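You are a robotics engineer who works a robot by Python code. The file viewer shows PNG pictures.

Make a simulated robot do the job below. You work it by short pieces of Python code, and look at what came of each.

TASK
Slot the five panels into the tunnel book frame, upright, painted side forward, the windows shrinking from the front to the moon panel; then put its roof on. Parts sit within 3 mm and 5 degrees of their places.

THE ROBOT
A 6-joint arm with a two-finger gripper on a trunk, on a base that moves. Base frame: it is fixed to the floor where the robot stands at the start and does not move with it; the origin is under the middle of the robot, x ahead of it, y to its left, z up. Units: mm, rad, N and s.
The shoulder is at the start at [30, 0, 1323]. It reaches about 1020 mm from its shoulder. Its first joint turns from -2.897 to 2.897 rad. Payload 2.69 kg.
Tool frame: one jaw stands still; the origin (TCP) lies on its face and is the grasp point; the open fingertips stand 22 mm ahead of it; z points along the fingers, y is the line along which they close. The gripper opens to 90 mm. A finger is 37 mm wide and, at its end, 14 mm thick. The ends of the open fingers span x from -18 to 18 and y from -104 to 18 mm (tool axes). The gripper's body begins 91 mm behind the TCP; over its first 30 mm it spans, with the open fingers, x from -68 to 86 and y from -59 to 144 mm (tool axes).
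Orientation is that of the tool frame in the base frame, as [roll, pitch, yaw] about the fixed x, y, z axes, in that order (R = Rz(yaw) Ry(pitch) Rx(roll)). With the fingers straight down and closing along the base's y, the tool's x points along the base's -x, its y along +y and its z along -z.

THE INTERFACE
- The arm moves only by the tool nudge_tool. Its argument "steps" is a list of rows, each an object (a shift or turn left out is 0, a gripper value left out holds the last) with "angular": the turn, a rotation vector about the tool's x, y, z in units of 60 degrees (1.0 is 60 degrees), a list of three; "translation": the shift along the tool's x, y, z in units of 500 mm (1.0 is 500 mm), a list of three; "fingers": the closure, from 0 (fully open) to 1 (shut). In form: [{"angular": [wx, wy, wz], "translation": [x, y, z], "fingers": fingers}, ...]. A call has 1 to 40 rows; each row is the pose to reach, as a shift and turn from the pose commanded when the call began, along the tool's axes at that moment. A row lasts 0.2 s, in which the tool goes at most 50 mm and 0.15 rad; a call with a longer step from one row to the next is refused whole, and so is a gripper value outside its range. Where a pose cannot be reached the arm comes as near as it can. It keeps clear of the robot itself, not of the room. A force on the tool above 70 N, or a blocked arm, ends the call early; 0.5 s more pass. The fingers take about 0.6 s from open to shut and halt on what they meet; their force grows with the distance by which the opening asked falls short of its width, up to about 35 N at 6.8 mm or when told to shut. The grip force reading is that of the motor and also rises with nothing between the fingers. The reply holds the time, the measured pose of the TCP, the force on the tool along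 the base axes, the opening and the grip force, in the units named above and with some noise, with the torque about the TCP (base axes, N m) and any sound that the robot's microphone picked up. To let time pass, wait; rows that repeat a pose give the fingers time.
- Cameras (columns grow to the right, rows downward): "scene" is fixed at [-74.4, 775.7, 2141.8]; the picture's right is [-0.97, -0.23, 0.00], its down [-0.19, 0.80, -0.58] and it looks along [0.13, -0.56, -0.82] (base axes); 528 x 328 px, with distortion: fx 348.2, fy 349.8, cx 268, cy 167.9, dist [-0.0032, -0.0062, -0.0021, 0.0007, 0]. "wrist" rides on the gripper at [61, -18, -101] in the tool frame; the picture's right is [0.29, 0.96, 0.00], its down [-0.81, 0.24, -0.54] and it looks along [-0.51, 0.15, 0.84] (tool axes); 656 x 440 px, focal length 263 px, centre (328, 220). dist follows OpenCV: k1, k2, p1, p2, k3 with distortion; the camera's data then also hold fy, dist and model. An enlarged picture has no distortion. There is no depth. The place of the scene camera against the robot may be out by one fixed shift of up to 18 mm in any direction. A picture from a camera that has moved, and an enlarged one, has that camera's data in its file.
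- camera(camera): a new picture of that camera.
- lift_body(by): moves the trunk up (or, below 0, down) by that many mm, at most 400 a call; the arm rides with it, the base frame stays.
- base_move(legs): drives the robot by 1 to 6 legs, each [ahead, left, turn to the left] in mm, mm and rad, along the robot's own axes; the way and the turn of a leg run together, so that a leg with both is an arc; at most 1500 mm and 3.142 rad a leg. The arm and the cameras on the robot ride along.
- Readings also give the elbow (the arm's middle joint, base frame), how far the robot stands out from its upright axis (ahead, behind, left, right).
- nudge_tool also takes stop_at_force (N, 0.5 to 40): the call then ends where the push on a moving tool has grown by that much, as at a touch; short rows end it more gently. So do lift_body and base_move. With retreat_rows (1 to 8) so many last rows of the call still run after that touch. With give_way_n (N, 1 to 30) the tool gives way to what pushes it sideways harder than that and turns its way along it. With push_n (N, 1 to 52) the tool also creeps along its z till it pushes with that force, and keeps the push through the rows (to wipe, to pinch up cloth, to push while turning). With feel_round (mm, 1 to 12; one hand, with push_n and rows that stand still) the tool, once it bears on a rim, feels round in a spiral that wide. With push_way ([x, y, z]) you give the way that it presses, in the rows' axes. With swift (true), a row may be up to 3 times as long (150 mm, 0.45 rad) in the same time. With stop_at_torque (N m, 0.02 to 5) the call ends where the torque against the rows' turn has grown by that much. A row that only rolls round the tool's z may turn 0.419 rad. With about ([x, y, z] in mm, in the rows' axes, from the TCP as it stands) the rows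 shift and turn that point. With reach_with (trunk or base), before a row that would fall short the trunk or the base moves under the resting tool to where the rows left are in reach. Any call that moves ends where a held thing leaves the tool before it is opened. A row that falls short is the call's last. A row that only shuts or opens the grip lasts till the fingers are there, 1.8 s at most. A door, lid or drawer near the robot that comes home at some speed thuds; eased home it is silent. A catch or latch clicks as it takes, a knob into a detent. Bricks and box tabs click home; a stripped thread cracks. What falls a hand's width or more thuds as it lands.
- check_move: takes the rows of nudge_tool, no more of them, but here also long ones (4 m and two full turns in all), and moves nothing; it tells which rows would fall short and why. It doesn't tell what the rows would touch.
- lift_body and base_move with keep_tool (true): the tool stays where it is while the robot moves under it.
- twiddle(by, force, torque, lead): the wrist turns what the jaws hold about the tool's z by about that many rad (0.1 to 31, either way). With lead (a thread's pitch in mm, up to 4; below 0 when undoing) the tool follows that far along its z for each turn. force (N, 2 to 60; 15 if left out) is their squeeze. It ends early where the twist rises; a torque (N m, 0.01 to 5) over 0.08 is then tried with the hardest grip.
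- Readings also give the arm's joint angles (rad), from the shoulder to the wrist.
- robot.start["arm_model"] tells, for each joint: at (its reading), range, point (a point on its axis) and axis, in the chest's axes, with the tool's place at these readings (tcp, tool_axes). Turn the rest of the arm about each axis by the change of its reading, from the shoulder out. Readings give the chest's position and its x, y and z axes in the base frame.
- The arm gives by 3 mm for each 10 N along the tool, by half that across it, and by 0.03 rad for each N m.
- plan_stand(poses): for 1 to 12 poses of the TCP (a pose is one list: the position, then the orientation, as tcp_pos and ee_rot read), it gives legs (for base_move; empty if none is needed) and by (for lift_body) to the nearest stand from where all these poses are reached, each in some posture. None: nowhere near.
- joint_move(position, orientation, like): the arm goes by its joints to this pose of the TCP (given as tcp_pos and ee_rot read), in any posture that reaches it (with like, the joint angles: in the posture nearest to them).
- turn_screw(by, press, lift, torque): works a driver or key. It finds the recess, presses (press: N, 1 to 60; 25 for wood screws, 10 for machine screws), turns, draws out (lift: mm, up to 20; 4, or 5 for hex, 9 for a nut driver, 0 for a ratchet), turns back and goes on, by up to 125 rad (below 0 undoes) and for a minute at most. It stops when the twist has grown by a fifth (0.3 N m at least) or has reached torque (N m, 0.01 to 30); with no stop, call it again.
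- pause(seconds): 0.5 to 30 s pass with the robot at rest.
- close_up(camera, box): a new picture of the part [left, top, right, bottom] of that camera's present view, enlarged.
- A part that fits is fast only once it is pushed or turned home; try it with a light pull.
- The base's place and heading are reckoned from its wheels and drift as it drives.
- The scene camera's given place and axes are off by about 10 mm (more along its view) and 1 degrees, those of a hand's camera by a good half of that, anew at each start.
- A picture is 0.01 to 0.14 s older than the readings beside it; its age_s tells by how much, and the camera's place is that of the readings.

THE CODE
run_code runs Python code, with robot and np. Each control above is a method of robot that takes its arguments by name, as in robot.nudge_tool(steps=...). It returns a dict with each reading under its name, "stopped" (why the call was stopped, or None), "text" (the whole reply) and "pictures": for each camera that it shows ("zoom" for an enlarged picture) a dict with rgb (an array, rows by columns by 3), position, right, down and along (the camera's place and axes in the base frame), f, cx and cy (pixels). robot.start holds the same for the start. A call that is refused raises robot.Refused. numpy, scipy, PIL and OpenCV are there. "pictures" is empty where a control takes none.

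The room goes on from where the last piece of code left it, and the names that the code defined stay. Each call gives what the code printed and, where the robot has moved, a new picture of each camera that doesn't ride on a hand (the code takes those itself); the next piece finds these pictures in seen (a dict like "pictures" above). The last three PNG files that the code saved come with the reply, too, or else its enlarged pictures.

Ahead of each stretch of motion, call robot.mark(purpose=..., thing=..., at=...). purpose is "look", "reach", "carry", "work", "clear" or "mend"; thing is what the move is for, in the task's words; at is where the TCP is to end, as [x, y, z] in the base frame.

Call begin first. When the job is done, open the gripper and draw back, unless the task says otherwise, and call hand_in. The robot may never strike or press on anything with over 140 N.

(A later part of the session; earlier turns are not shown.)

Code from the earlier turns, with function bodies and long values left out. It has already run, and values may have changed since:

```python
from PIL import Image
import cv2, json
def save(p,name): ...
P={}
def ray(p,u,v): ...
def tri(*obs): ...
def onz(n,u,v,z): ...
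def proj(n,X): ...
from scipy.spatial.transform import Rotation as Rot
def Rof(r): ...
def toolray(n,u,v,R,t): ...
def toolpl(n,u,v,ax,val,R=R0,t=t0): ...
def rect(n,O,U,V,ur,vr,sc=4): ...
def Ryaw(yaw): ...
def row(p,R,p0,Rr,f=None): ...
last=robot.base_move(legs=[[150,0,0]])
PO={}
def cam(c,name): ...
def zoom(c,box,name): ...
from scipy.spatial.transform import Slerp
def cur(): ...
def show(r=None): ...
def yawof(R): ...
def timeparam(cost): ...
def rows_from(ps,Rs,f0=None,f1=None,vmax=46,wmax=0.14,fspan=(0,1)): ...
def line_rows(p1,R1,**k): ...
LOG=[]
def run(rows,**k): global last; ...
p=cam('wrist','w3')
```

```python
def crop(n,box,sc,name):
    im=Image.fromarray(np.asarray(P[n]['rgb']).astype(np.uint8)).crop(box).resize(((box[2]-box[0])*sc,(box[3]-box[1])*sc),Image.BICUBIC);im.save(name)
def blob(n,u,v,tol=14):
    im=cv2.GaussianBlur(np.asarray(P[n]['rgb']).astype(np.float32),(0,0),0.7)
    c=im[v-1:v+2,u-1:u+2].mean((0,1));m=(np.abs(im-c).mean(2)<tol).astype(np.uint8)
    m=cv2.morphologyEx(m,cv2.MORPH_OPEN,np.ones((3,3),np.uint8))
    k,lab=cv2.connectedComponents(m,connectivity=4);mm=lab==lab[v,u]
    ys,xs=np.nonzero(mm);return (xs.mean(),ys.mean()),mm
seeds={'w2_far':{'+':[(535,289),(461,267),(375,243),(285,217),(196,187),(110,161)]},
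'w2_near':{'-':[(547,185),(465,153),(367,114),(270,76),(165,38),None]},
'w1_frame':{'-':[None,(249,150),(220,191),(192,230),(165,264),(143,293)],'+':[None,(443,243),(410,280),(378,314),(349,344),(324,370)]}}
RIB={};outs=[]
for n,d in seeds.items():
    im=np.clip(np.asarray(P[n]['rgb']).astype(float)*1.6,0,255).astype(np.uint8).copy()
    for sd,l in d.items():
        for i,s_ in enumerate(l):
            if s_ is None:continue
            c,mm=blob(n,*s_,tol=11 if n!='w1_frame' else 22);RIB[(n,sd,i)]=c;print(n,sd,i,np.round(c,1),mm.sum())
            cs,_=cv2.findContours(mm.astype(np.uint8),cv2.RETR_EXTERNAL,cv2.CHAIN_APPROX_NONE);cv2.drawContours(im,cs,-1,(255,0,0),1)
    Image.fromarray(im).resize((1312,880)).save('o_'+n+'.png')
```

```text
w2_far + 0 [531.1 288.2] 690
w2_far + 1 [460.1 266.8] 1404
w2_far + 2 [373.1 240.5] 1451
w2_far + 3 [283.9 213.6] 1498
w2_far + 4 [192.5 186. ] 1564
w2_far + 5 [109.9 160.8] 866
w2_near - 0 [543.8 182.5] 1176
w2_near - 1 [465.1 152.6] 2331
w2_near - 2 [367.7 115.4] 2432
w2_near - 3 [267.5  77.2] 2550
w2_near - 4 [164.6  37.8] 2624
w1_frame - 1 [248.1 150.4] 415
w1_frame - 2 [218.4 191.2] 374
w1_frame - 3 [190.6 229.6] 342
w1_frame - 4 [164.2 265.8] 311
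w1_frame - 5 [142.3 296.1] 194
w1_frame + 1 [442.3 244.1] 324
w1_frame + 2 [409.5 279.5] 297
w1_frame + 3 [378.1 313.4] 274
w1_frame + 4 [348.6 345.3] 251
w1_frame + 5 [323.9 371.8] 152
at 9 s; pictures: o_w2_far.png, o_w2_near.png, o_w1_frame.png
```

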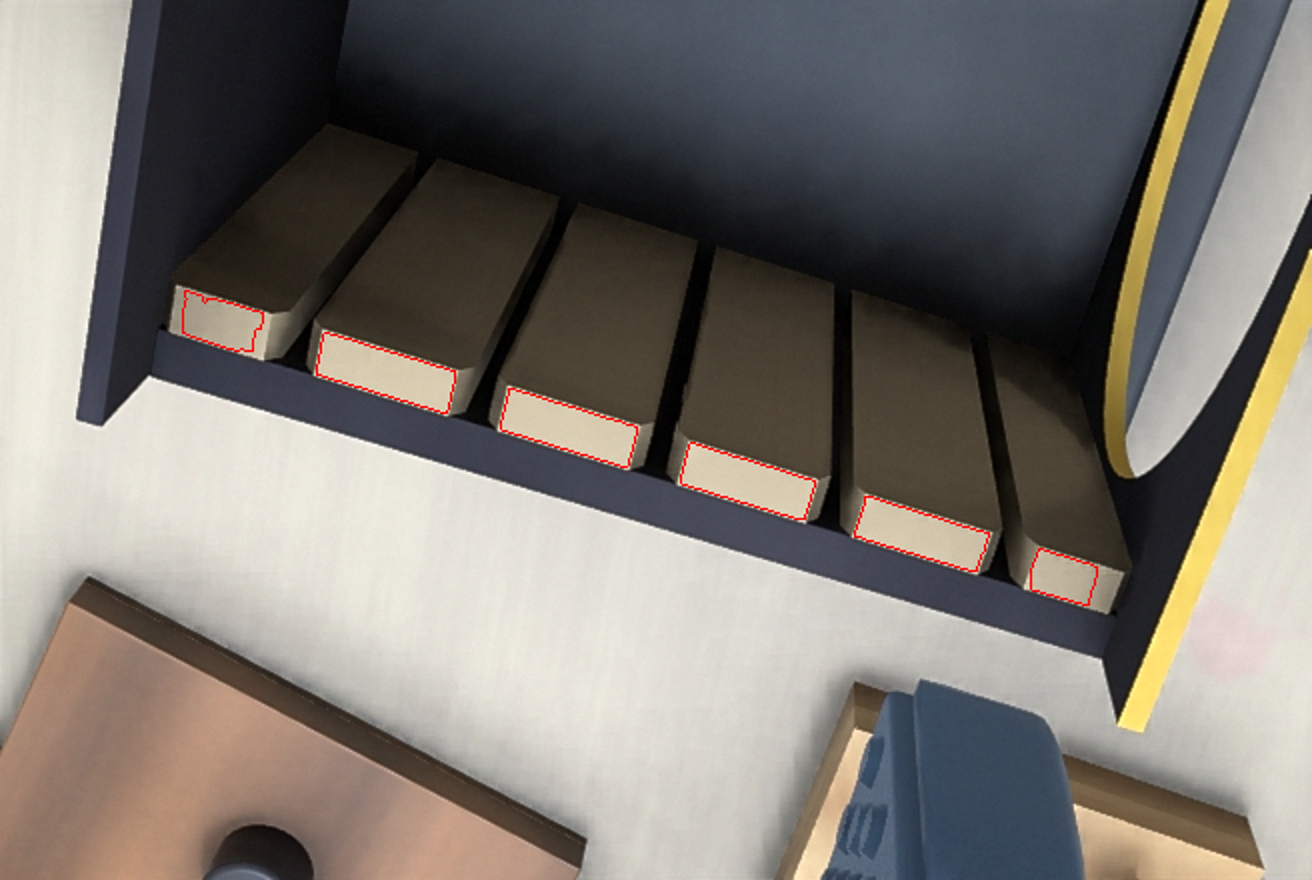

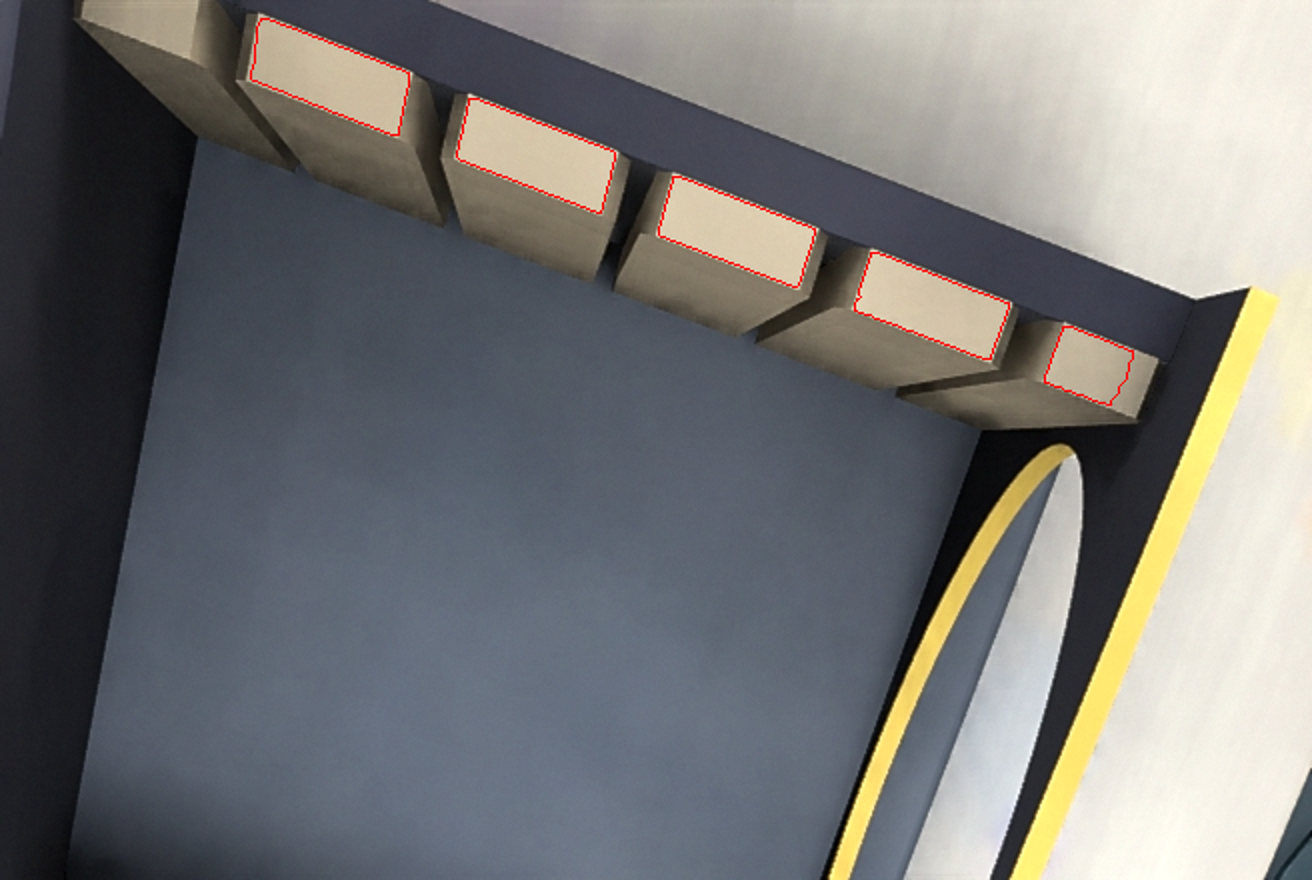

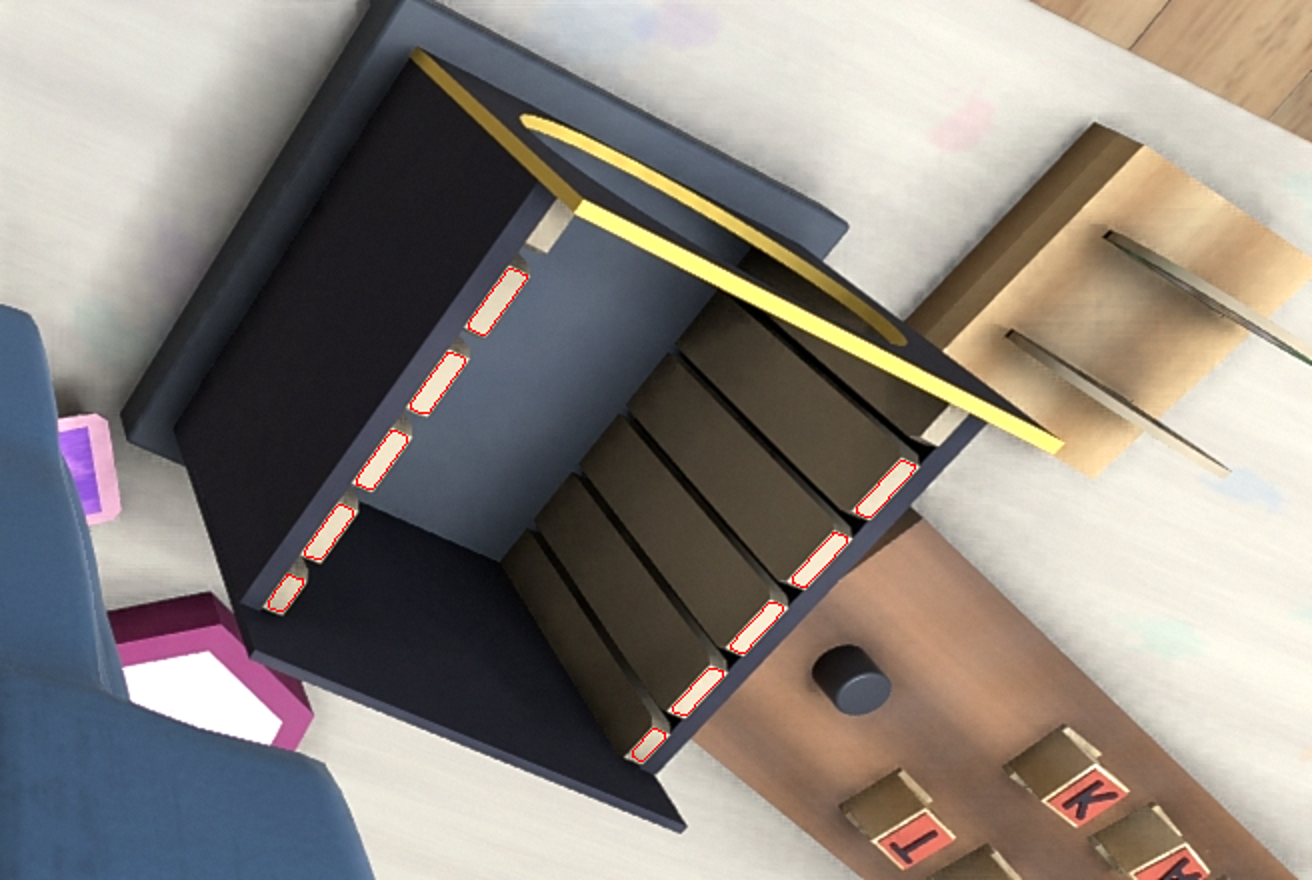

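```python
from scipy.optimize import least_squares
CT=np.array([61,-18,-101.])
def camR(p): 
    M=np.stack([p['right'],p['down'],p['along']],1);U,_,V=np.linalg.svd(M);return U@V
RTC=Rot.from_matrix([PO[n][1].T@camR(P[n]) for n in ['w0','w1','w2','w3']]).mean().as_matrix()
print(np.round(RTC,4).tolist())
def toolpose(n):
    R=camR(P[n])@RTC.T;return P[n]['position']-R@CT,R
par={};pri={}
def addp(k,v,s=None):
    par[k]=float(v)
    if s:pri[k]=(float(v),s)
for k in 'xyz':
    addp('wt'+k,0,4);addp('wr'+k,0,0.008);addp('st'+k,0,15);addp('sr'+k,0,0.015)
addp('wf',1,0.005);addp('sf',1,0.01)
for k,v in dict(fx=590,fy=-104,fth=-0.13,pitch=21.4,rv=55,zr=927,zt=946,zf=833,Li=58,tw=2.5,W=64,rd=6).items():addp(k,v)
for k,v in dict(rx=678,ry=-414,rth=-0.17,ra=65,rb=66,rzt=843,ztab=820).items():addp(k,v)
names=['teal','green','moon','pink','tan']
for nm,x,y in zip(names,[737,702,662,632,596],[396,399,403,406,410]):
    addp(nm+'x',x);addp(nm+'y',y);addp(nm+'th',-0.09)
addp('pz',944);addp('pw',57);addp('pt',1.25)
def rz(t,u,v): return np.array([np.cos(t)*u-np.sin(t)*v,np.sin(t)*u+np.cos(t)*v,0])
def F(q,u,v,z): return np.array([q['fx'],q['fy'],z])+rz(q['fth'],u,v)
def RF(q,u,v,z): return np.array([q['rx'],q['ry'],z])+rz(q['rth'],u*q['ra'],v*q['rb'])
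def PN(q,nm,u,v): return np.array([q[nm+'x'],q[nm+'y'],q['pz']])+rz(q[nm+'th'],u*q['pt'],v*q['pw'])
OBS=[]
def view(n): return 's' if n[0] in 'sz' else ('w0' if n.startswith('w_') else n.split('_')[0])
def ob(fn,*l,sig=1.2):
    for n,u,v in l:
        OBS.append((fn,n,u,v,sig));vw=view(n)
        if vw!='s' and vw+'tx' not in par:
            for k in 'xyz':
                addp(vw+'t'+k,0,(2.5 if vw=='w0' and k!='z' else 0.7));addp(vw+'r'+k,0,0.005 if vw=='w0' and k=='z' else 0.0015)
def g3(q,k): return np.array([q.get(k+a,0) for a in 'xyz'])
def campose(q,n):
    p=P[n];vw=view(n)
    if vw=='s':
        return p['position']+g3(q,'st'),Rot.from_rotvec(g3(q,'sr')).as_matrix()@camR(p),p['f']*q['sf']
    t,R=toolpose(n);t=t+g3(q,vw+'t');R=Rot.from_rotvec(g3(q,vw+'r')).as_matrix()@R
    return t+R@(CT+g3(q,'wt')),R@Rot.from_rotvec(g3(q,'wr')).as_matrix()@RTC,p['f']*q['wf']
for (n,sd,i),c in RIB.items():
    if 1<=i<=4: ob(lambda q,i=i,s=(1 if sd=='+' else -1):F(q,(i-2.5)*q['pitch'],s*q['rv'],q['zr']),(n,*c),sig=0.5)
Lo=lambda q:q['Li']+q['tw']
ob(lambda q:F(q,-Lo(q),-q['W'],q['zt']),('s_frame2',351,63),('w1_frame',290,99.5),('w2_near',639,149))
ob(lambda q:F(q,-q['Li'],-q['W'],q['zt']),('w1_frame',286.5,106.5),('w2_near',625,143.5))
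ob(lambda q:F(q,-Lo(q),q['W'],q['zt']),('s_frame2',258,200),('w_frame',481,322),('w1_frame',532,221),('w2_far',571,365.5))
ob(lambda q:F(q,-q['Li'],q['W'],q['zt']),('w1_frame',528,227),('w2_far',558.5,362.5))
ob(lambda q:F(q,Lo(q),q['W'],q['zt']),('s_frame2',96,149),('w1_frame',340.5,416),('w2_far',38,208.5))
ob(lambda q:F(q,q['Li'],q['W'],q['zt']),('w1_frame',343.5,411),('w2_far',51,212))
ob(lambda q:F(q,Lo(q),-q['W'],q['zt']),('s_frame2',195,15),('w1_frame',124.5,329))
ob(lambda q:F(q,-Lo(q),-q['W'],q['zf']),('w_frame',187,80),('w1_frame',209,23),('s_frame2',383,168))
ob(lambda q:F(q,-Lo(q),q['W'],q['zf']),('s_frame2',295,299))
ob(lambda q:F(q,q['Li'],q['rv']-q['rd']/2,q['zf']),('w2_far',164,62),('w1_frame',250,280))
ob(lambda q:F(q,q['Li'],-q['rv']+q['rd']/2,q['zf']),('w2_near',98.5,67.5))
ob(lambda q:F(q,-q['Li'],-q['rv']+q['rd']/2,q['zf']),('w2_near',491,215))
for i,uv in zip([4,3,2,1,0],[(213,77),(284,99.5),(353,121.5),(421,143.5),(490,165.5)]):
    ob(lambda q,i=i:F(q,(i-2)*q['pitch'],q['rv']-q['rd']/2,q['zf']),('w2_far',*uv))
ob(lambda q:F(q,0,-q['rv']+q['rd']/2,q['zf']),('w2_near',302,142))
for (u,v),l in {(1,-1):[(212,66),(110,299),(108,313)],(-1,-1):[(353,107),(171,88),(177,39)],(-1,1):[(268,221),(473,203),(508,189)],(1,1):[(123,174),(384,391),(404,429)]}.items():
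    ob(lambda q,u=u,v=v:RF(q,u,v,q['rzt']),*[(n,*x) for n,x in zip(['s_roof','w_roof','w1_roof'],l)])
for (u,v),l in {(-1,-1):[(357,131),(194,58),(202,22)],(-1,1):[(274,242),(483,171),(517,167)]}.items():
    ob(lambda q,u=u,v=v:RF(q,u,v,q['ztab']),*[(n,*x) for n,x in zip(['s_roof','w_roof','w1_roof'],l)])
near={'teal':[(178,25),(307,374),(124,259)],'green':[(220,39),(356,344),(203,270)],'moon':[(269,55),(417,307),(292,283)],'pink':[(305,67),(464,278),(356,293)],'tan':[(348,82),(525,241),(430,304)]}
far={'teal':[(80,165),(444,410),(123,379)],'green':[(124,181),(496,382),(192,388)],'moon':[(174,199),(560,348),(272,399)],'pink':[(211,212),(609,322),(329,407)],'tan':[(258,229),None,(395,415)]}
for nm in names:
    for v,D in [(-1,near),(1,far)]:
        ob(lambda q,nm=nm,v=v:PN(q,nm,0,v),*[(n,*x) for n,x in zip(['s_rack','w_rack','w2_rack'],D[nm]) if x])
for nm,n,a,b in [('moon','w3_a',(228,93),(242,97)),('pink','w3_a',(396,150),(410,155)),('tan','w3_a',(586,214),(599,219)),('teal','w3_c',(144,69),(159,73)),('green','w3_c',(361,142),(375,147)),('moon','w3_c',(596,223),(610,227))]:
    ob(lambda q,nm=nm:PN(q,nm,1,-1),(n,*a));ob(lambda q,nm=nm:PN(q,nm,-1,-1),(n,*b))
ob(lambda q:PN(q,'moon',0,1),('w3_b',248.5,229.5))
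def solve(verbose=True):
    keys=list(par)
    def res(x):
        q=dict(zip(keys,x));cp={};r=[]
        for fn,n,u,v,s in OBS:
            if n not in cp:cp[n]=campose(q,n)
            o,R,f=cp[n];c=R.T@(fn(q)-o);r+=[(P[n]['cx']-.5+f*c[0]/c[2]-u)/s,(P[n]['cy']-.5+f*c[1]/c[2]-v)/s]
        r+=[(q[k]-m)/s for k,(m,s) in pri.items()]
        return np.array(r)
    so=least_squares(res,[par[k] for k in keys],x_scale='jac',loss='soft_l1',f_scale=2)
    sd=np.sqrt(np.diag(np.linalg.pinv(so.jac.T@so.jac,rcond=1e-15)))
    par.update(zip(keys,so.x))
    r=so.fun[:2*len(OBS)].reshape(-1,2);print('rms',np.sqrt((r**2).mean()))
    for o,e in zip(OBS,r):
        if np.abs(e).max()>2.5:print('big',o[1:4],e)
    if verbose:print(', '.join(f'{k}={par[k]:.4g}±{s:.2g}' if abs(par[k])<100 else f'{k}={par[k]:.1f}±{s:.2g}' for k,s in zip(keys,sd)))
solve()
```

```text
[[0.288, -0.8082, -0.5137], [0.9576, 0.2432, 0.1543], [0.0003, -0.5364, 0.844]]
rms 0.47385063570555797
wtx=1.218±1.1, wrx=0.01082±0.0012, stx=-2.169±5.7, srx=0.002908±0.003, wty=3.17±1.2, wry=0.004041±0.0014, sty=1.129±7.4, sry=-0.008033±0.0037, wtz=0.06068±3.9, wrz=-0.002408±0.0023, stz=1.092±7.6, srz=0.0019±0.0028, wf=0.9992±0.0018, sf=0.9994±0.0072, fx=596.2±1.1, fy=-101.1±0.97, fth=-0.1364±0.0022, pitch=21.9±0.084, rv=55.61±0.21, zr=923.6±4, zt=943.5±4, zf=827.7±4.1, Li=59.21±0.24, tw=3.054±0.17, W=64.18±0.24, rd=5.795±0.33, rx=693.1±1.8, ry=-417.1±1.7, rth=-0.1604±0.0028, ra=65.81±0.39, rb=67.72±0.35, rzt=832.9±4.4, ztab=807.5±4.5, tealx=742.3±1.5, tealy=405.7±1.5, tealth=-0.08955±0.005, greenx=706.7±1.5, greeny=408.9±1.4, greenth=-0.08792±0.0048, moonx=665.5±1.4, moony=412.7±1.4, moonth=-0.08749±0.0035, pinkx=635.5±1.4, pinky=415.4±1.4, pinkth=-0.08658±0.0047, tanx=599.7±1.4, tany=418.6±1.3, tanth=-0.08421±0.0059, pz=934.6±4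, pw=57.56±0.22, pt=1.228±0.059, w2tx=-0.09951±0.67, w2rx=-0.0006303±0.0013, w2ty=-0.1161±0.68, w2ry=-0.0005163±0.0012, w2tz=0.1117±0.48, w2rz=-5.028e-05±0.0011, w1tx=-0.1755±0.69, w1rx=-0.0004339±0.0013, w1ty=0.09251±0.67, w1ry=-0.0004151±0.0013, w1tz=-0.002844±0.5, w1rz=-0.0005926±0.0012, w0tx=3.26±1.1, w0rx=0.0007658±0.0011, w0ty=-0.3054±0.95, w0ry=-0.0004008±0.0013, w0tz=0.09658±0.55, w0rz=0.003795±0.0014, w3tx=0.06409±0.68, w3rx=-0.0003927±0.0015, w3ty=0.04487±0.69, w3ry=-4.481e-05±0.0015, w3tz=-0.2095±0.62, w3rz=0.0003688±0.0014
at 9 s; pictures: none, as the robot has not moved
```

```python
def cray(n,u,v):
    o,R,f=campose(par,n);d=R@np.array([(u+.5-P[n]['cx'])/f,(v+.5-P[n]['cy'])/f,1]);return o,d/np.linalg.norm(d)
def tray(n,u,v):
    f=P[n]['f']*par['wf'];d=Rot.from_rotvec(g3(par,'wr')).as_matrix()@RTC@np.array([(u+.5-P[n]['cx'])/f,(v+.5-P[n]['cy'])/f,1]);return CT+g3(par,'wt'),d/np.linalg.norm(d)
def tpl(n,u,v,ax,val):
    o,d=tray(n,u,v);return o+d*(val-o[ax])/d[ax]
def cz(n,u,v,z):
    o,d=cray(n,u,v);return o+d*(z-o[2])/d[2]
def cproj(n,X):
    o,R,f=campose(par,n);c=(np.array(X)-o)@R;return np.stack([P[n]['cx']-.5+f*c[...,0]/c[...,2],P[n]['cy']-.5+f*c[...,1]/c[...,2]],-1)
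def tproj(n,X):
    R=Rot.from_rotvec(g3(par,'wr')).as_matrix()@RTC;f=P[n]['f']*par['wf'];c=(np.array(X)-CT-g3(par,'wt'))@R;return np.stack([P[n]['cx']-.5+f*c[...,0]/c[...,2],P[n]['cy']-.5+f*c[...,1]/c[...,2]],-1)
def inF(X):
    d=np.array(X)-[par['fx'],par['fy'],0];return rz(-par['fth'],d[0],d[1])+[0,0,d[2]]
def bright(n,g=2,sc=2,out=None):
    im=np.clip(np.asarray(P[n]['rgb']).astype(float)*g,0,255).astype(np.uint8);Image.fromarray(im).resize((im.shape[1]*sc,im.shape[0]*sc),Image.BICUBIC).save(out or 'b_'+n+'.png')
zoom('wrist',[190,155,450,350],'w3_f')
bright('w3_f',2.4);bright('w3_b',2.4)
for a,b in [((278.5,99),(289,101.5)),((348.5,120),(358.5,123.5)),((417,142.5),(426,145)),((229,184),(253,192.5)),((320,212),(345,219.5)),((320,212),(316,235))]:
    z=par['zf'] if a[1]<150 else par['zr']
    print(inF(cz('w2_far',*a,z)),inF(cz('w2_far',*b,z)))
for a,b in [((309,75),(336,86.5)),((309,75),(301.5,107.5))]:
    print(inF(cz('w2_near',*a,par['zr'])),inF(cz('w2_near',*b,par['zr'])))
```

```text
[ 23.55  52.98 827.7 ] [ 20.32  52.74 827.7 ]
[  1.55  52.65 827.7 ] [ -1.66  52.74 827.7 ]
[-20.52  52.88 827.7 ] [-23.41  52.77 827.7 ]
[ 24.85  52.65 923.62] [ 19.05  52.92 923.62]
[  2.91  52.73 923.62] [ -3.2   52.71 923.62]
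[  2.91  52.73 923.62] [  2.42  58.35 923.62]
[  2.93 -58.41 923.62] [ -2.99 -58.24 923.62]
[  2.93 -58.41 923.62] [  2.7  -52.85 923.62]
at 9 s; pictures: w3_f.png, b_w3_f.png, b_w3_b.png
```

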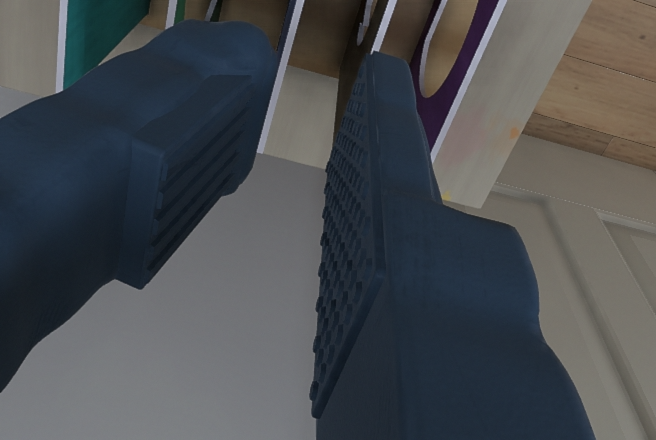

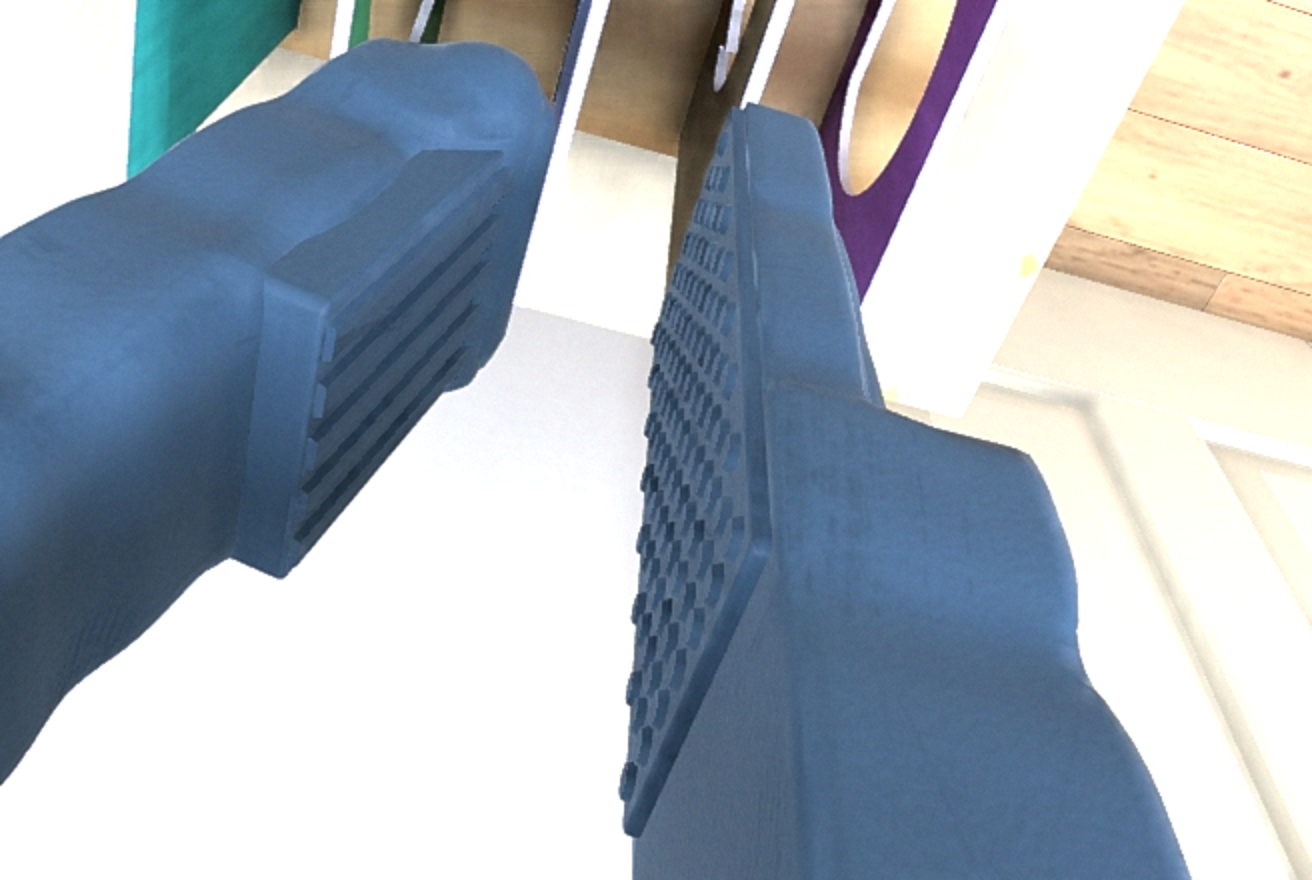

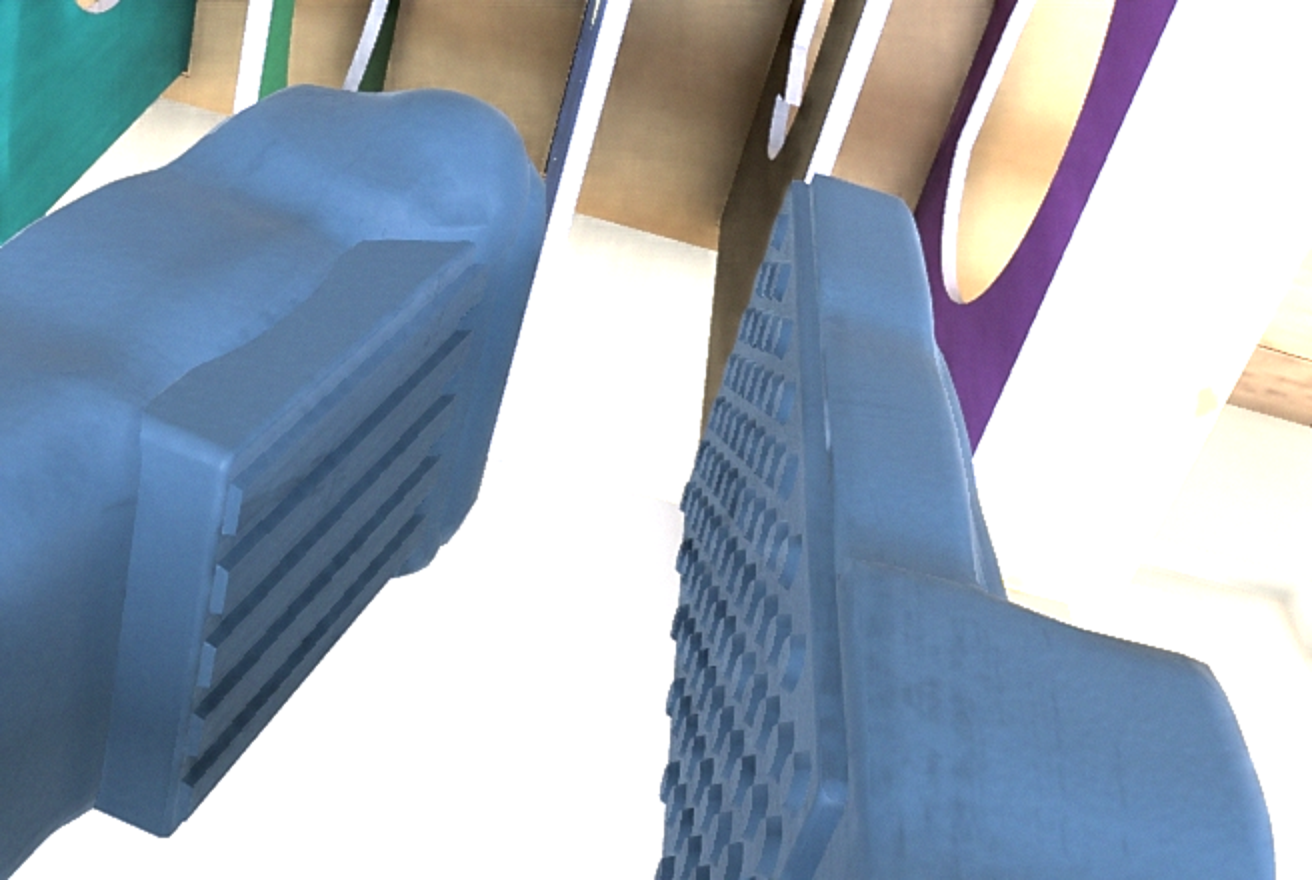

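```python
def sym(n,a,b):
    o,d=tray(n,*a);o2,d2=tray(n,*b);m=np.array([-1,1,1]);o2=o2*m;d2=d2*m
    A=np.zeros((3,3));bb=np.zeros(3)
    for oo,dd in [(o,d),(o2,d2)]:
        M=np.eye(3)-np.outer(dd,dd);A+=M;bb+=M@oo
    x=np.linalg.solve(A,bb);return x,round(float(np.linalg.norm(M@(x-oo))),2)
print('fixed pad root',sym('w3_f',(377,272),(312,415)))
print('fixed pad tip',sym('w3_f',(366.5,54),(329,160)))
print('mov pad root',sym('w3_b',(116,232),(86,417)))
print('mov pad root back',sym('w3_b',(71,205),(47,403)))
print('mov pad tip',sym('w3_b',(238,122),(212,272)))
for uv in [(396,91),(407,87),(453,101),(466,170),(489,292),(604,332)]:print('fix',uv,tpl('w3_b',*uv,0,18),tpl('w3_b',*uv,0,15),tpl('w3_b',*uv,0,12))
for uv in [(150,42),(220,44),(250,58),(265,85),(80,85),(0,125)]:print('mov',uv,tpl('w3_b',*uv,0,18),tpl('w3_b',*uv,0,15),tpl('w3_b',*uv,0,12))
for uv in [(271,105),(240,240)]:print('movtip',uv,tpl('w3_b',*uv,2,22),tpl('w3_b',*uv,2,10))
print('hinge',tpl('w3',5,398,0,18),tpl('w3',5,398,0,25))
```

```text
fixed pad root (array([ 14.84,   2.95, -48.64]), 0.02)
fixed pad tip (array([14.38,  3.14, 18.19]), 0.08)
mov pad root (array([ 13.09, -26.23, -33.65]), 0.05)
mov pad root back (array([ 13.87, -31.07, -32.17]), 0.1)
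mov pad tip (array([ 12.44, -17.84,  -2.61]), 0.71)
fix (396, 91) [18.    1.63  9.04] [15.    2.75 16.5 ] [12.    3.86 23.96]
fix (407, 87) [18.    3.37 11.7 ] [15.    4.61 19.35] [12.    5.84 26.99]
fix (453, 101) [18.   10.49 11.43] [15.   12.21 19.06] [12.   13.93 26.68]
fix (466, 170) [18.   10.48 -9.75] [15.   12.2  -3.57] [12.   13.92  2.62]
fix (489, 292) [ 18.    10.47 -35.06] [ 15.    12.19 -30.59] [ 12.    13.91 -26.12]
fix (604, 332) [ 18.    22.5  -36.92] [ 15.    25.03 -32.57] [ 12.    27.57 -28.23]
mov (150, 42) [ 18.   -32.06   1.86] [ 15.   -33.23   8.83] [ 12.   -34.4   15.81]
mov (220, 44) [ 18.   -23.79   7.78] [ 15.   -24.4   15.15] [ 12.   -25.01  22.53]
mov (250, 58) [ 18.   -19.33   5.92] [ 15.   -19.63  13.17] [ 12.   -19.94  20.42]
mov (265, 85) [ 18.   -16.37  -1.38] [ 15.   -16.47   5.38] [ 12.   -16.58  12.13]
mov (80, 85) [ 18.   -35.94 -15.09] [ 15.   -37.37  -9.27] [ 12.   -38.8   -3.44]
mov (0, 125) [ 18.   -39.85 -27.82] [ 15.   -41.55 -22.86] [ 12.   -43.25 -17.9 ]
movtip (271, 105) [  4.52 -15.01  22.  ] [ 10.15 -14.99  10.  ]
movtip (240, 240) [-22.67 -14.28  22.  ] [-14.38 -14.33  10.  ]
hinge [ 18.   -41.61 -86.09] [ 25.   -37.37 -88.44]
at 9 s; pictures: none, as the robot has not moved
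```

```python
im=np.mean([np.asarray(P[n]['rgb']).astype(float) for n in ['w0','w1','w2']],0)
Image.fromarray(np.clip(im*2.4,0,255).astype(np.uint8)).crop((0,100,140,290)).resize((700,950),Image.BICUBIC).save('t.png')
crop('s1_grip',(250,140,410,320),5,'t2.png')
```

```text
at 9 s; pictures: t.png, t2.png
```

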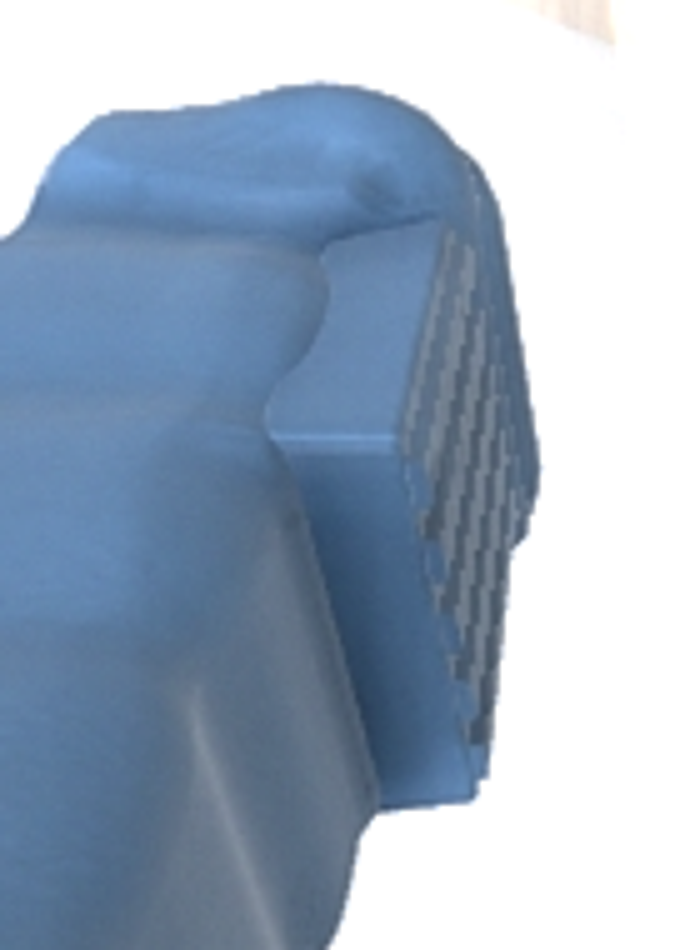

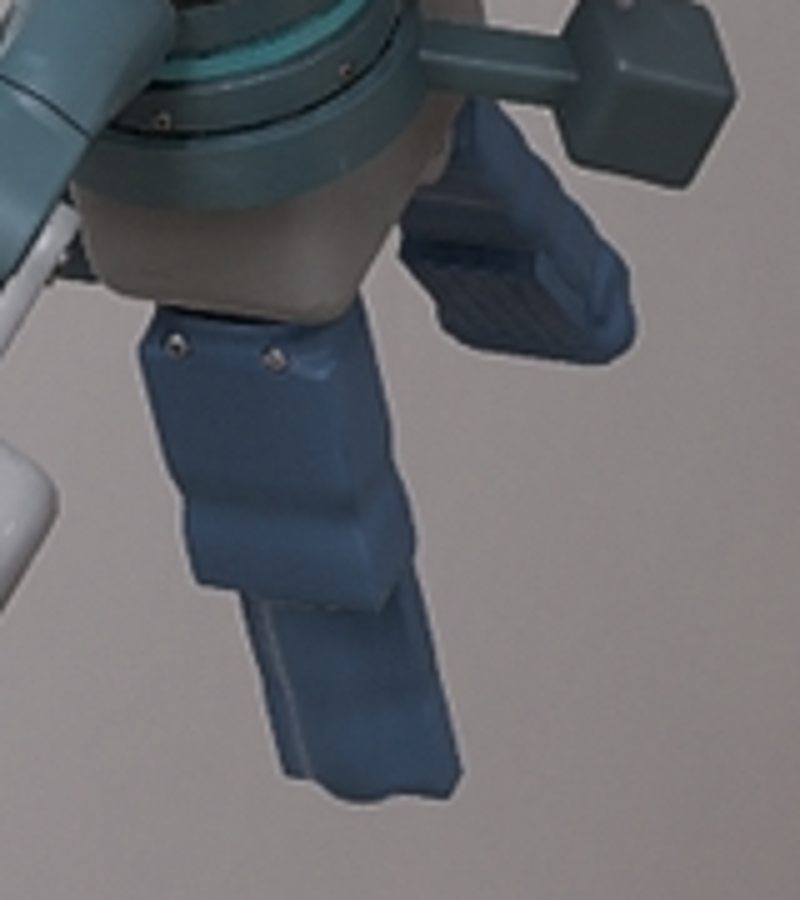

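```python
c=lambda x,y:(x/5-.5,100+y/5-.5)
a1=sym('w0',c(402,440),c(478,795));print(a1)
b1=tpl('w0',*c(440,215),0,13.1);print(b1)
a0=sym('w3_b',(116,232),(86,417))[0];b0=tpl('w3_b',238,122,0,13.1);print(a0,b0)
cx_=lambda p:p[2]+1j*p[1]
rot=(cx_(b1)-cx_(a1[0]))/(cx_(b0)-cx_(a0));print(abs(rot),np.degrees(np.angle(rot)));rot/=abs(rot)
h=(cx_(a1[0])-rot*cx_(a0))/(1-rot);print('hinge z,y',h)
# silhouette tangents of the tip bulge, in the 16 mm pose
for uv in [c(505,220),c(538,450)]:
    o,d=tray('w0',*uv);pts=[(cx_(o+d*s)-h)/rot+h for s in (95,105,115,125)];print(np.round(pts,1))
```

```text
(array([ 13.17, -71.15, -36.28]), 0.03)
[ 13.1  -88.02 -10.12]
[ 13.09 -26.23 -33.65] [ 13.1  -18.51  -3.92]
1.0134863855510798 -47.382247140285756
hinge z,y (-86.15104387114044-45.70006698612485j)
[-32.8-20.2j -23.7-18.5j -14.6-16.9j  -5.6-15.3j]
[-38.1-21.3j -29.6-19.8j -21.1-18.3j -12.6-16.7j]
at 9 s; pictures: none, as the robot has not moved
```

```python
def app(C,r):
    p,R=C;return p+R@np.array(r.get('translation',[0,0,0]))*500,R@Rot.from_rotvec(np.array(r.get('angular',[0,0,0]))*np.pi/3).as_matrix()
def eul(R): return Rot.from_matrix(R).as_euler('xyz',degrees=True)
C=toolpose('w1');print(C[0],eul(C[1]),PO['w1'][0],eul(PO['w1'][1]))
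for (rows,r),n in zip(LOG,['w2','w3']):
    C=app(C,rows[-1]);print('cmd',C[0],eul(C[1]),'cam',toolpose(n)[0],eul(toolpose(n)[1]),'read',PO[n][0],eul(PO[n][1]),r['chest position'],r['chest axes'],r['robot x, y, heading'])
for n in ['w1','w1_frame','w2','w2_far','w3','w3_a','w3_f']:print(n,P[n]['position'],np.array(P[n]['along']).tolist())
```

```text
[ 524.9  -307.13 1149.38] [ 179.91   -0.23 -179.71] [ 525.2 -306.5 1148.9] [ 179.91   -0.17 -179.68]
cmd [ 589.75  -70.66 1090.43] [179.94  -0.01 -97.63] cam [ 589.64  -68.95 1091.06] [-179.78    0.02  -97.72] read [ 589.8  -70.1 1091.4] [-179.79   -0.06  -97.69] [157.2, -0.5, 1322.7] [[1.0, 0.0044, -0.0027], [-0.0044, 1.0, 0.0004], [0.0027, -0.0004, 1.0]] [154.3, 5.7, 0.004]
cmd [ 654.17  399.61 1029.44] [179.74   0.06 -95.14] cam [ 652.43  402.64 1031.01] [179.75  -0.16 -95.2 ] read [ 652.9  400.3 1029.4] [179.85  -0.17 -95.23] [158.2, 4.3, 1321.9] [[1.0, 0.0045, -0.0031], [-0.0045, 1.0, -0.0022], [0.0031, 0.0022, 1.0]] [154.3, 5.7, 0.004]
w1 [ 464.4 -325.6 1250.6] [0.5095, 0.1583, -0.8458]
w1_frame [ 464.4 -325.6 1250.6] [0.5095, 0.1583, -0.8458]
w2 [ 598.9 -131.8 1192.1] [-0.0807, 0.5297, -0.8444]
w2_far [ 598.9 -131.8 1192.1] [-0.0807, 0.5297, -0.8444]
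w3 [ 665.3  340.5 1132.1] [-0.111, 0.5236, -0.8447]
w3_a [ 665.3  340.5 1132.1] [-0.111, 0.5236, -0.8447]
w3_f [ 665.3  340.5 1132.1] [-0.111, 0.5236, -0.8447]
at 9 s; pictures: none, as the robot has not moved
```

```python
CUR=toolpose('w3')
def cur(): return CUR
def run(rows,**k):
    global last,CUR,C
    last=robot.nudge_tool(steps=rows,**k);LOG.append((rows,last));show()
    C=app(C,rows[-1])
    p=robot.camera(camera='wrist')['pictures']['wrist'];P['now']=p;CUR=toolpose('now')
    print('   cam',CUR[0],eul(CUR[1]),'cmd',C[0],eul(C[1]))
    return last
def smooth(pts,rad):
    pts=[np.array(p,float) for p in pts];out=[pts[0]]
    for i in range(1,len(pts)-1):
        a,b,c=pts[i-1],pts[i],pts[i+1];r=rad[i-1];r=(r,r) if np.isscalar(r) else r
        s=b+(a-b)/np.linalg.norm(a-b)*min(r[0],np.linalg.norm(b-out[-1]));e=b+(c-b)/np.linalg.norm(c-b)*min(r[1],np.linalg.norm(c-b))
        out+=list(np.linspace(out[-1],s,30)[1:])
        out+=[(1-t)**2*s+2*t*(1-t)*b+t*t*e for t in np.linspace(0,1,30)[1:]]
    out+=list(np.linspace(out[-1],pts[-1],30)[1:]);return np.array(out)
def path_rows(pts,rad,R1,**k):
    p0,Rr=cur();ps=smooth([p0]+list(pts),rad)
    h=np.r_[0,np.cumsum(np.linalg.norm(np.diff(ps[:,:2],axis=0),axis=1)+1e-4*np.abs(np.diff(ps[:,2])))];h/=h[-1]
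    return rows_from(ps,Slerp([0,1],Rot.from_matrix([Rr,R1]))(h),**k)
RTH=-0.087
RB_rack=Ryaw(RTH-np.pi/2);RA_rack=Ryaw(RTH+np.pi/2)
top=PN(par,'teal',0,0);g=top-RB_rack@np.array([0,-4.7,-10]);print(g)
robot.mark(purpose='reach',thing='teal panel',at=list(g))
rows=path_rows([g+[0,0,85],g],[(60,45)],RB_rack,vmax=30);print(len(rows))
run(rows)
cam('wrist','w4');zoom('wrist',[200,0,460,190],'w4_a');zoom('wrist',[215,150,415,330],'w4_b')
```

```text
[737.66 406.13 924.6 ]
7
t 11.0 p [740.9, 404.6, 923.7] rpy [-179.91    0.34  -94.65] F [0.0, 0.3, 0.0] T [-0.02, 0.01, 0.04] w 16.4 g 0.1 stop None
   cam [740.47 405.54 922.95] [-179.91    0.27  -94.8 ] cmd [739.41 403.59 923.06] [179.99   0.22 -94.92]
at 11 s; pictures: scene, w4.png, w4_a.png, w4_b.png
```

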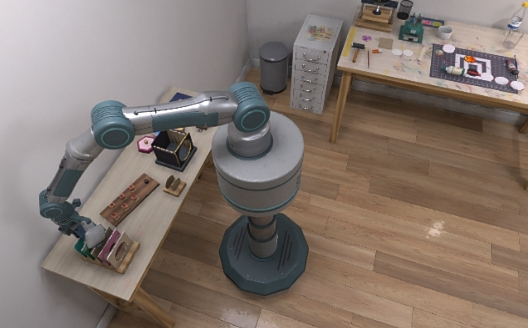

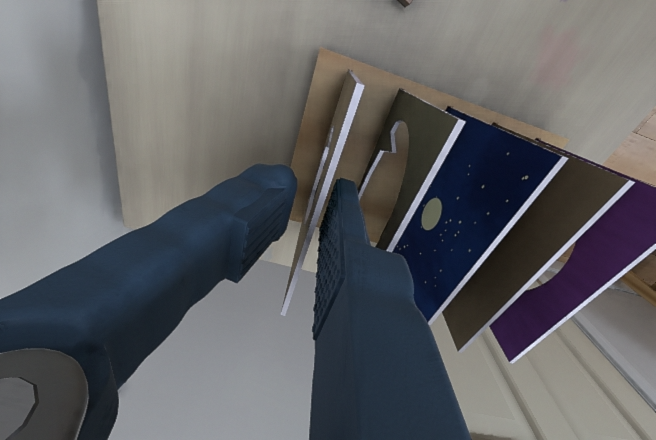

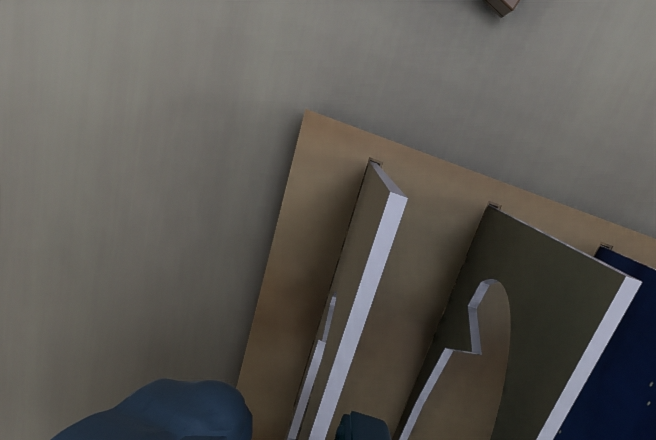

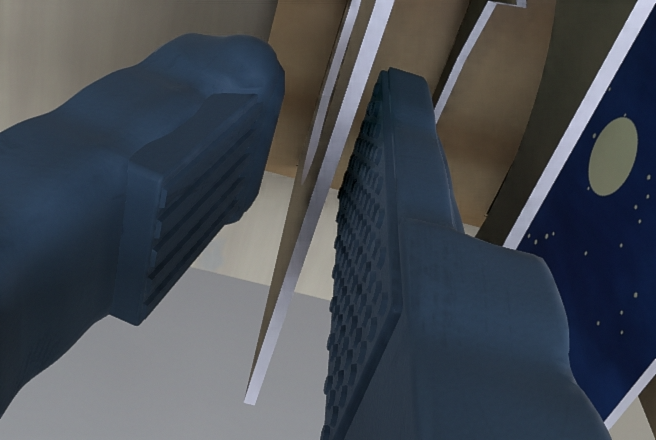

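```python
zoom('wrist',[410,100,656,380],'w4_c')
ob(lambda q:PN(q,'teal',1,-1),('w4_a',390,192));ob(lambda q:PN(q,'teal',-1,-1),('w4_a',407.5,198))
ob(lambda q:PN(q,'teal',1,1),('w4_b',244.5,402));ob(lambda q:PN(q,'teal',-1,1),('w4_b',254.5,404.5))
ob(lambda q:PN(q,'green',1,-1),('w4_a',626,276));ob(lambda q:PN(q,'green',-1,-1),('w4_a',642,281.5))
solve()
def panel_top_in_tool(na,a,nb,b,W=115.1,dzdx=0):
    # a: near top corner, b: far top corner (mid thickness)
    from scipy.optimize import brentq
    f=lambda z:np.linalg.norm(tpl(na,*a,2,z+dzdx*W/2)-tpl(nb,*b,2,z-dzdx*W/2))-W
    z=brentq(f,-60,120);return tpl(na,*a,2,z+dzdx*W/2),tpl(nb,*b,2,z-dzdx*W/2)
R=CUR[1];print(panel_top_in_tool('w4_a',(398.7,195),'w4_b',(249.5,403.2),dzdx=-R[2,0]/R[2,2]))
t,R=CUR
print(R.T@(PN(par,'teal',0,-1)-t),R.T@(PN(par,'teal',0,1)-t))
def ctri(*obs):
    A=np.zeros((3,3));b=np.zeros(3);rs=[]
    for n,u,v in obs:
        o,d=cray(n,u,v);M=np.eye(3)-np.outer(d,d);A+=M;b+=M@o;rs.append((o,d,M))
    x=np.linalg.solve(A,b)
    return x,[round(float(np.linalg.norm(M@(x-o))),1) for o,d,M in rs]
print('teal foot',ctri(('w2_rack',204,78),('w3_c',321,93),('w4_a',375,163),('w_rack',203,221)),PN(par,'teal',0,-1))
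print('green foot',ctri(('w2_rack',269,89),('w3_c',461,141),('w4_a',493,208),('w_rack',243,190)),PN(par,'green',0,-1))
print('moon foot',ctri(('w2_rack',334,100),('w3_a',230,55),('w_rack',286,158)),PN(par,'moon',0,-1))
print('pink foot',ctri(('w2_rack',398,111),('w3_a',365,103),('w_rack',331,125)),PN(par,'pink',0,-1))
print('tan foot',ctri(('w2_rack',461,122),('w3_a',494,149),('w_rack',378,90)),PN(par,'tan',0,-1))
```

```text
rms 0.47040058171959837
wtx=1.382±1.1, wrx=0.01126±0.0012, stx=-0.4072±5.6, srx=0.002981±0.003, wty=2.549±1.1, wry=0.004428±0.0014, sty=2.231±7.4, sry=-0.008039±0.0036, wtz=-0.05263±3.9, wrz=-0.0001657±0.0022, stz=0.6818±7.6, srz=-0.0002603±0.0027, wf=1±0.0017, sf=0.9984±0.0072, fx=596.9±1.1, fy=-101.7±0.94, fth=-0.1387±0.002, pitch=21.93±0.081, rv=55.7±0.2, zr=922.7±4, zt=942.6±4, zf=826.6±4.1, Li=59.31±0.23, tw=3.054±0.17, W=64.28±0.23, rd=5.789±0.33, rx=693.3±1.8, ry=-418.5±1.6, rth=-0.1624±0.0027, ra=65.93±0.38, rb=67.87±0.34, rzt=831.7±4.4, ztab=806.2±4.5, tealx=744.5±1.4, tealy=405.3±1.3, tealth=-0.09197±0.003, greenx=708.7±1.4, greeny=408.6±1.2, greenth=-0.08971±0.0047, moonx=667.4±1.3, moony=412.5±1.2, moonth=-0.08995±0.0034, pinkx=637.4±1.3, pinky=415.3±1.2, pinkth=-0.08956±0.0046, tanx=601.5±1.3, tany=418.5±1.2, tanth=-0.08772±0.0059, pz=933.4±4, pw=57.6±0.21, pt=1.234±0.047, w2tx=-0.1545±0.67, w2rx=-0.00084±0.0013, w2ty=-0.49±0.72, w2ry=-0.0002541±0.0012, w2tz=-0.2447±0.47, w2rz=-0.0001883±0.0011, w1tx=-0.1677±0.69, w1rx=-0.000253±0.0013, w1ty=0.06687±0.67, w1ry=-0.0005078±0.0013, w1tz=-0.0001259±0.5, w1rz=-0.0005655±0.0011, w0tx=2.977±1, w0rx=0.000715±0.0011, w0ty=0.1029±0.94, w0ry=-0.0004667±0.0013, w0tz=0.1221±0.55, w0rz=0.003664±0.0014, w3tx=1.073±0.66, w3rx=-0.0004607±0.0015, w3ty=-0.02495±0.52, w3ry=-0.0003717±0.0015, w3tz=-0.7635±0.62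, w3rz=0.0003696±0.0014, w4tx=-0.8573±0.68, w4rx=9.347e-05±0.0015, w4ty=0.4262±0.54, w4ry=-3.897e-05±0.0015, w4tz=0.954±0.63, w4rz=4.671e-05±0.0014
(array([57.83, -4.44, -9.75]), array([-57.27,  -5.42,  -9.21]))
[ 57.47  -3.54 -10.7 ] [-57.73  -4.49 -10.16]
teal foot (array([736.3 , 348.31, 832.48]), [0.5, 0.2, 0.2, 0.3]) [739.17 347.93 933.39]
green foot (array([700.77, 351.89, 831.96]), [0.7, 0.2, 0.3, 0.4]) [703.57 351.21 933.39]
moon foot (array([664.74, 354.82, 832.11]), [0.8, 0.3, 0.7]) [662.24 355.11 933.39]
pink foot (array([629.06, 358.29, 832.19]), [0.7, 0.3, 0.5]) [632.21 357.89 933.39]
tan foot (array([593.51, 361.74, 832.21]), [0.5, 0.3, 0.3]) [596.42 361.15 933.39]
at 11 s; pictures: w4_c.png
```

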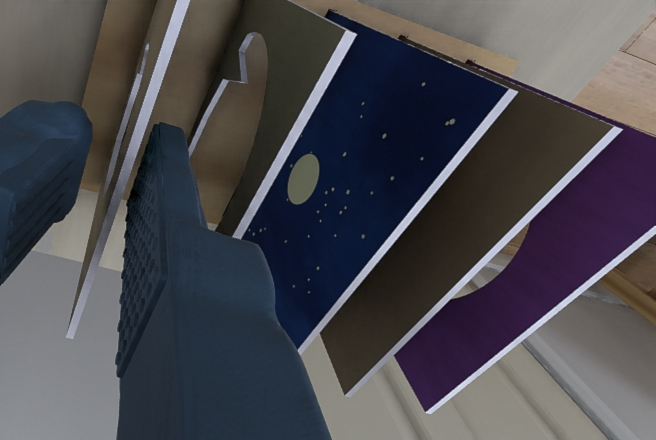

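```python
def trow(d,w=(0,0,0),f=None):
    r={'translation':[float(x)/500 for x in d],'angular':[float(x)/(np.pi/3) for x in w]}
    if f is not None:r['fingers']=float(f)
    return r
d=[0,-1.8,0];w_=[0,0.004,0.008]
run([trow(d,w_,0.9),trow(d,w_,1.0)])
cam('wrist','w5');zoom('wrist',[280,40,430,140],'w5_a');zoom('wrist',[215,150,415,330],'w5_b')
```

```text
t 12.3 p [741.6, 404.2, 922.4] rpy [179.85  -0.17 -95.23] F [-1.2, -0.1, 0.6] T [0.02, 0.09, -0.06] w 2.4 g 31.8 stop None
   cam [740.56 405.95 923.94] [179.91  -0.08 -95.23] cmd [741.21 403.44 923.06] [179.99  -0.01 -95.38]
at 12 s; pictures: scene, w5.png, w5_a.png, w5_b.png
```

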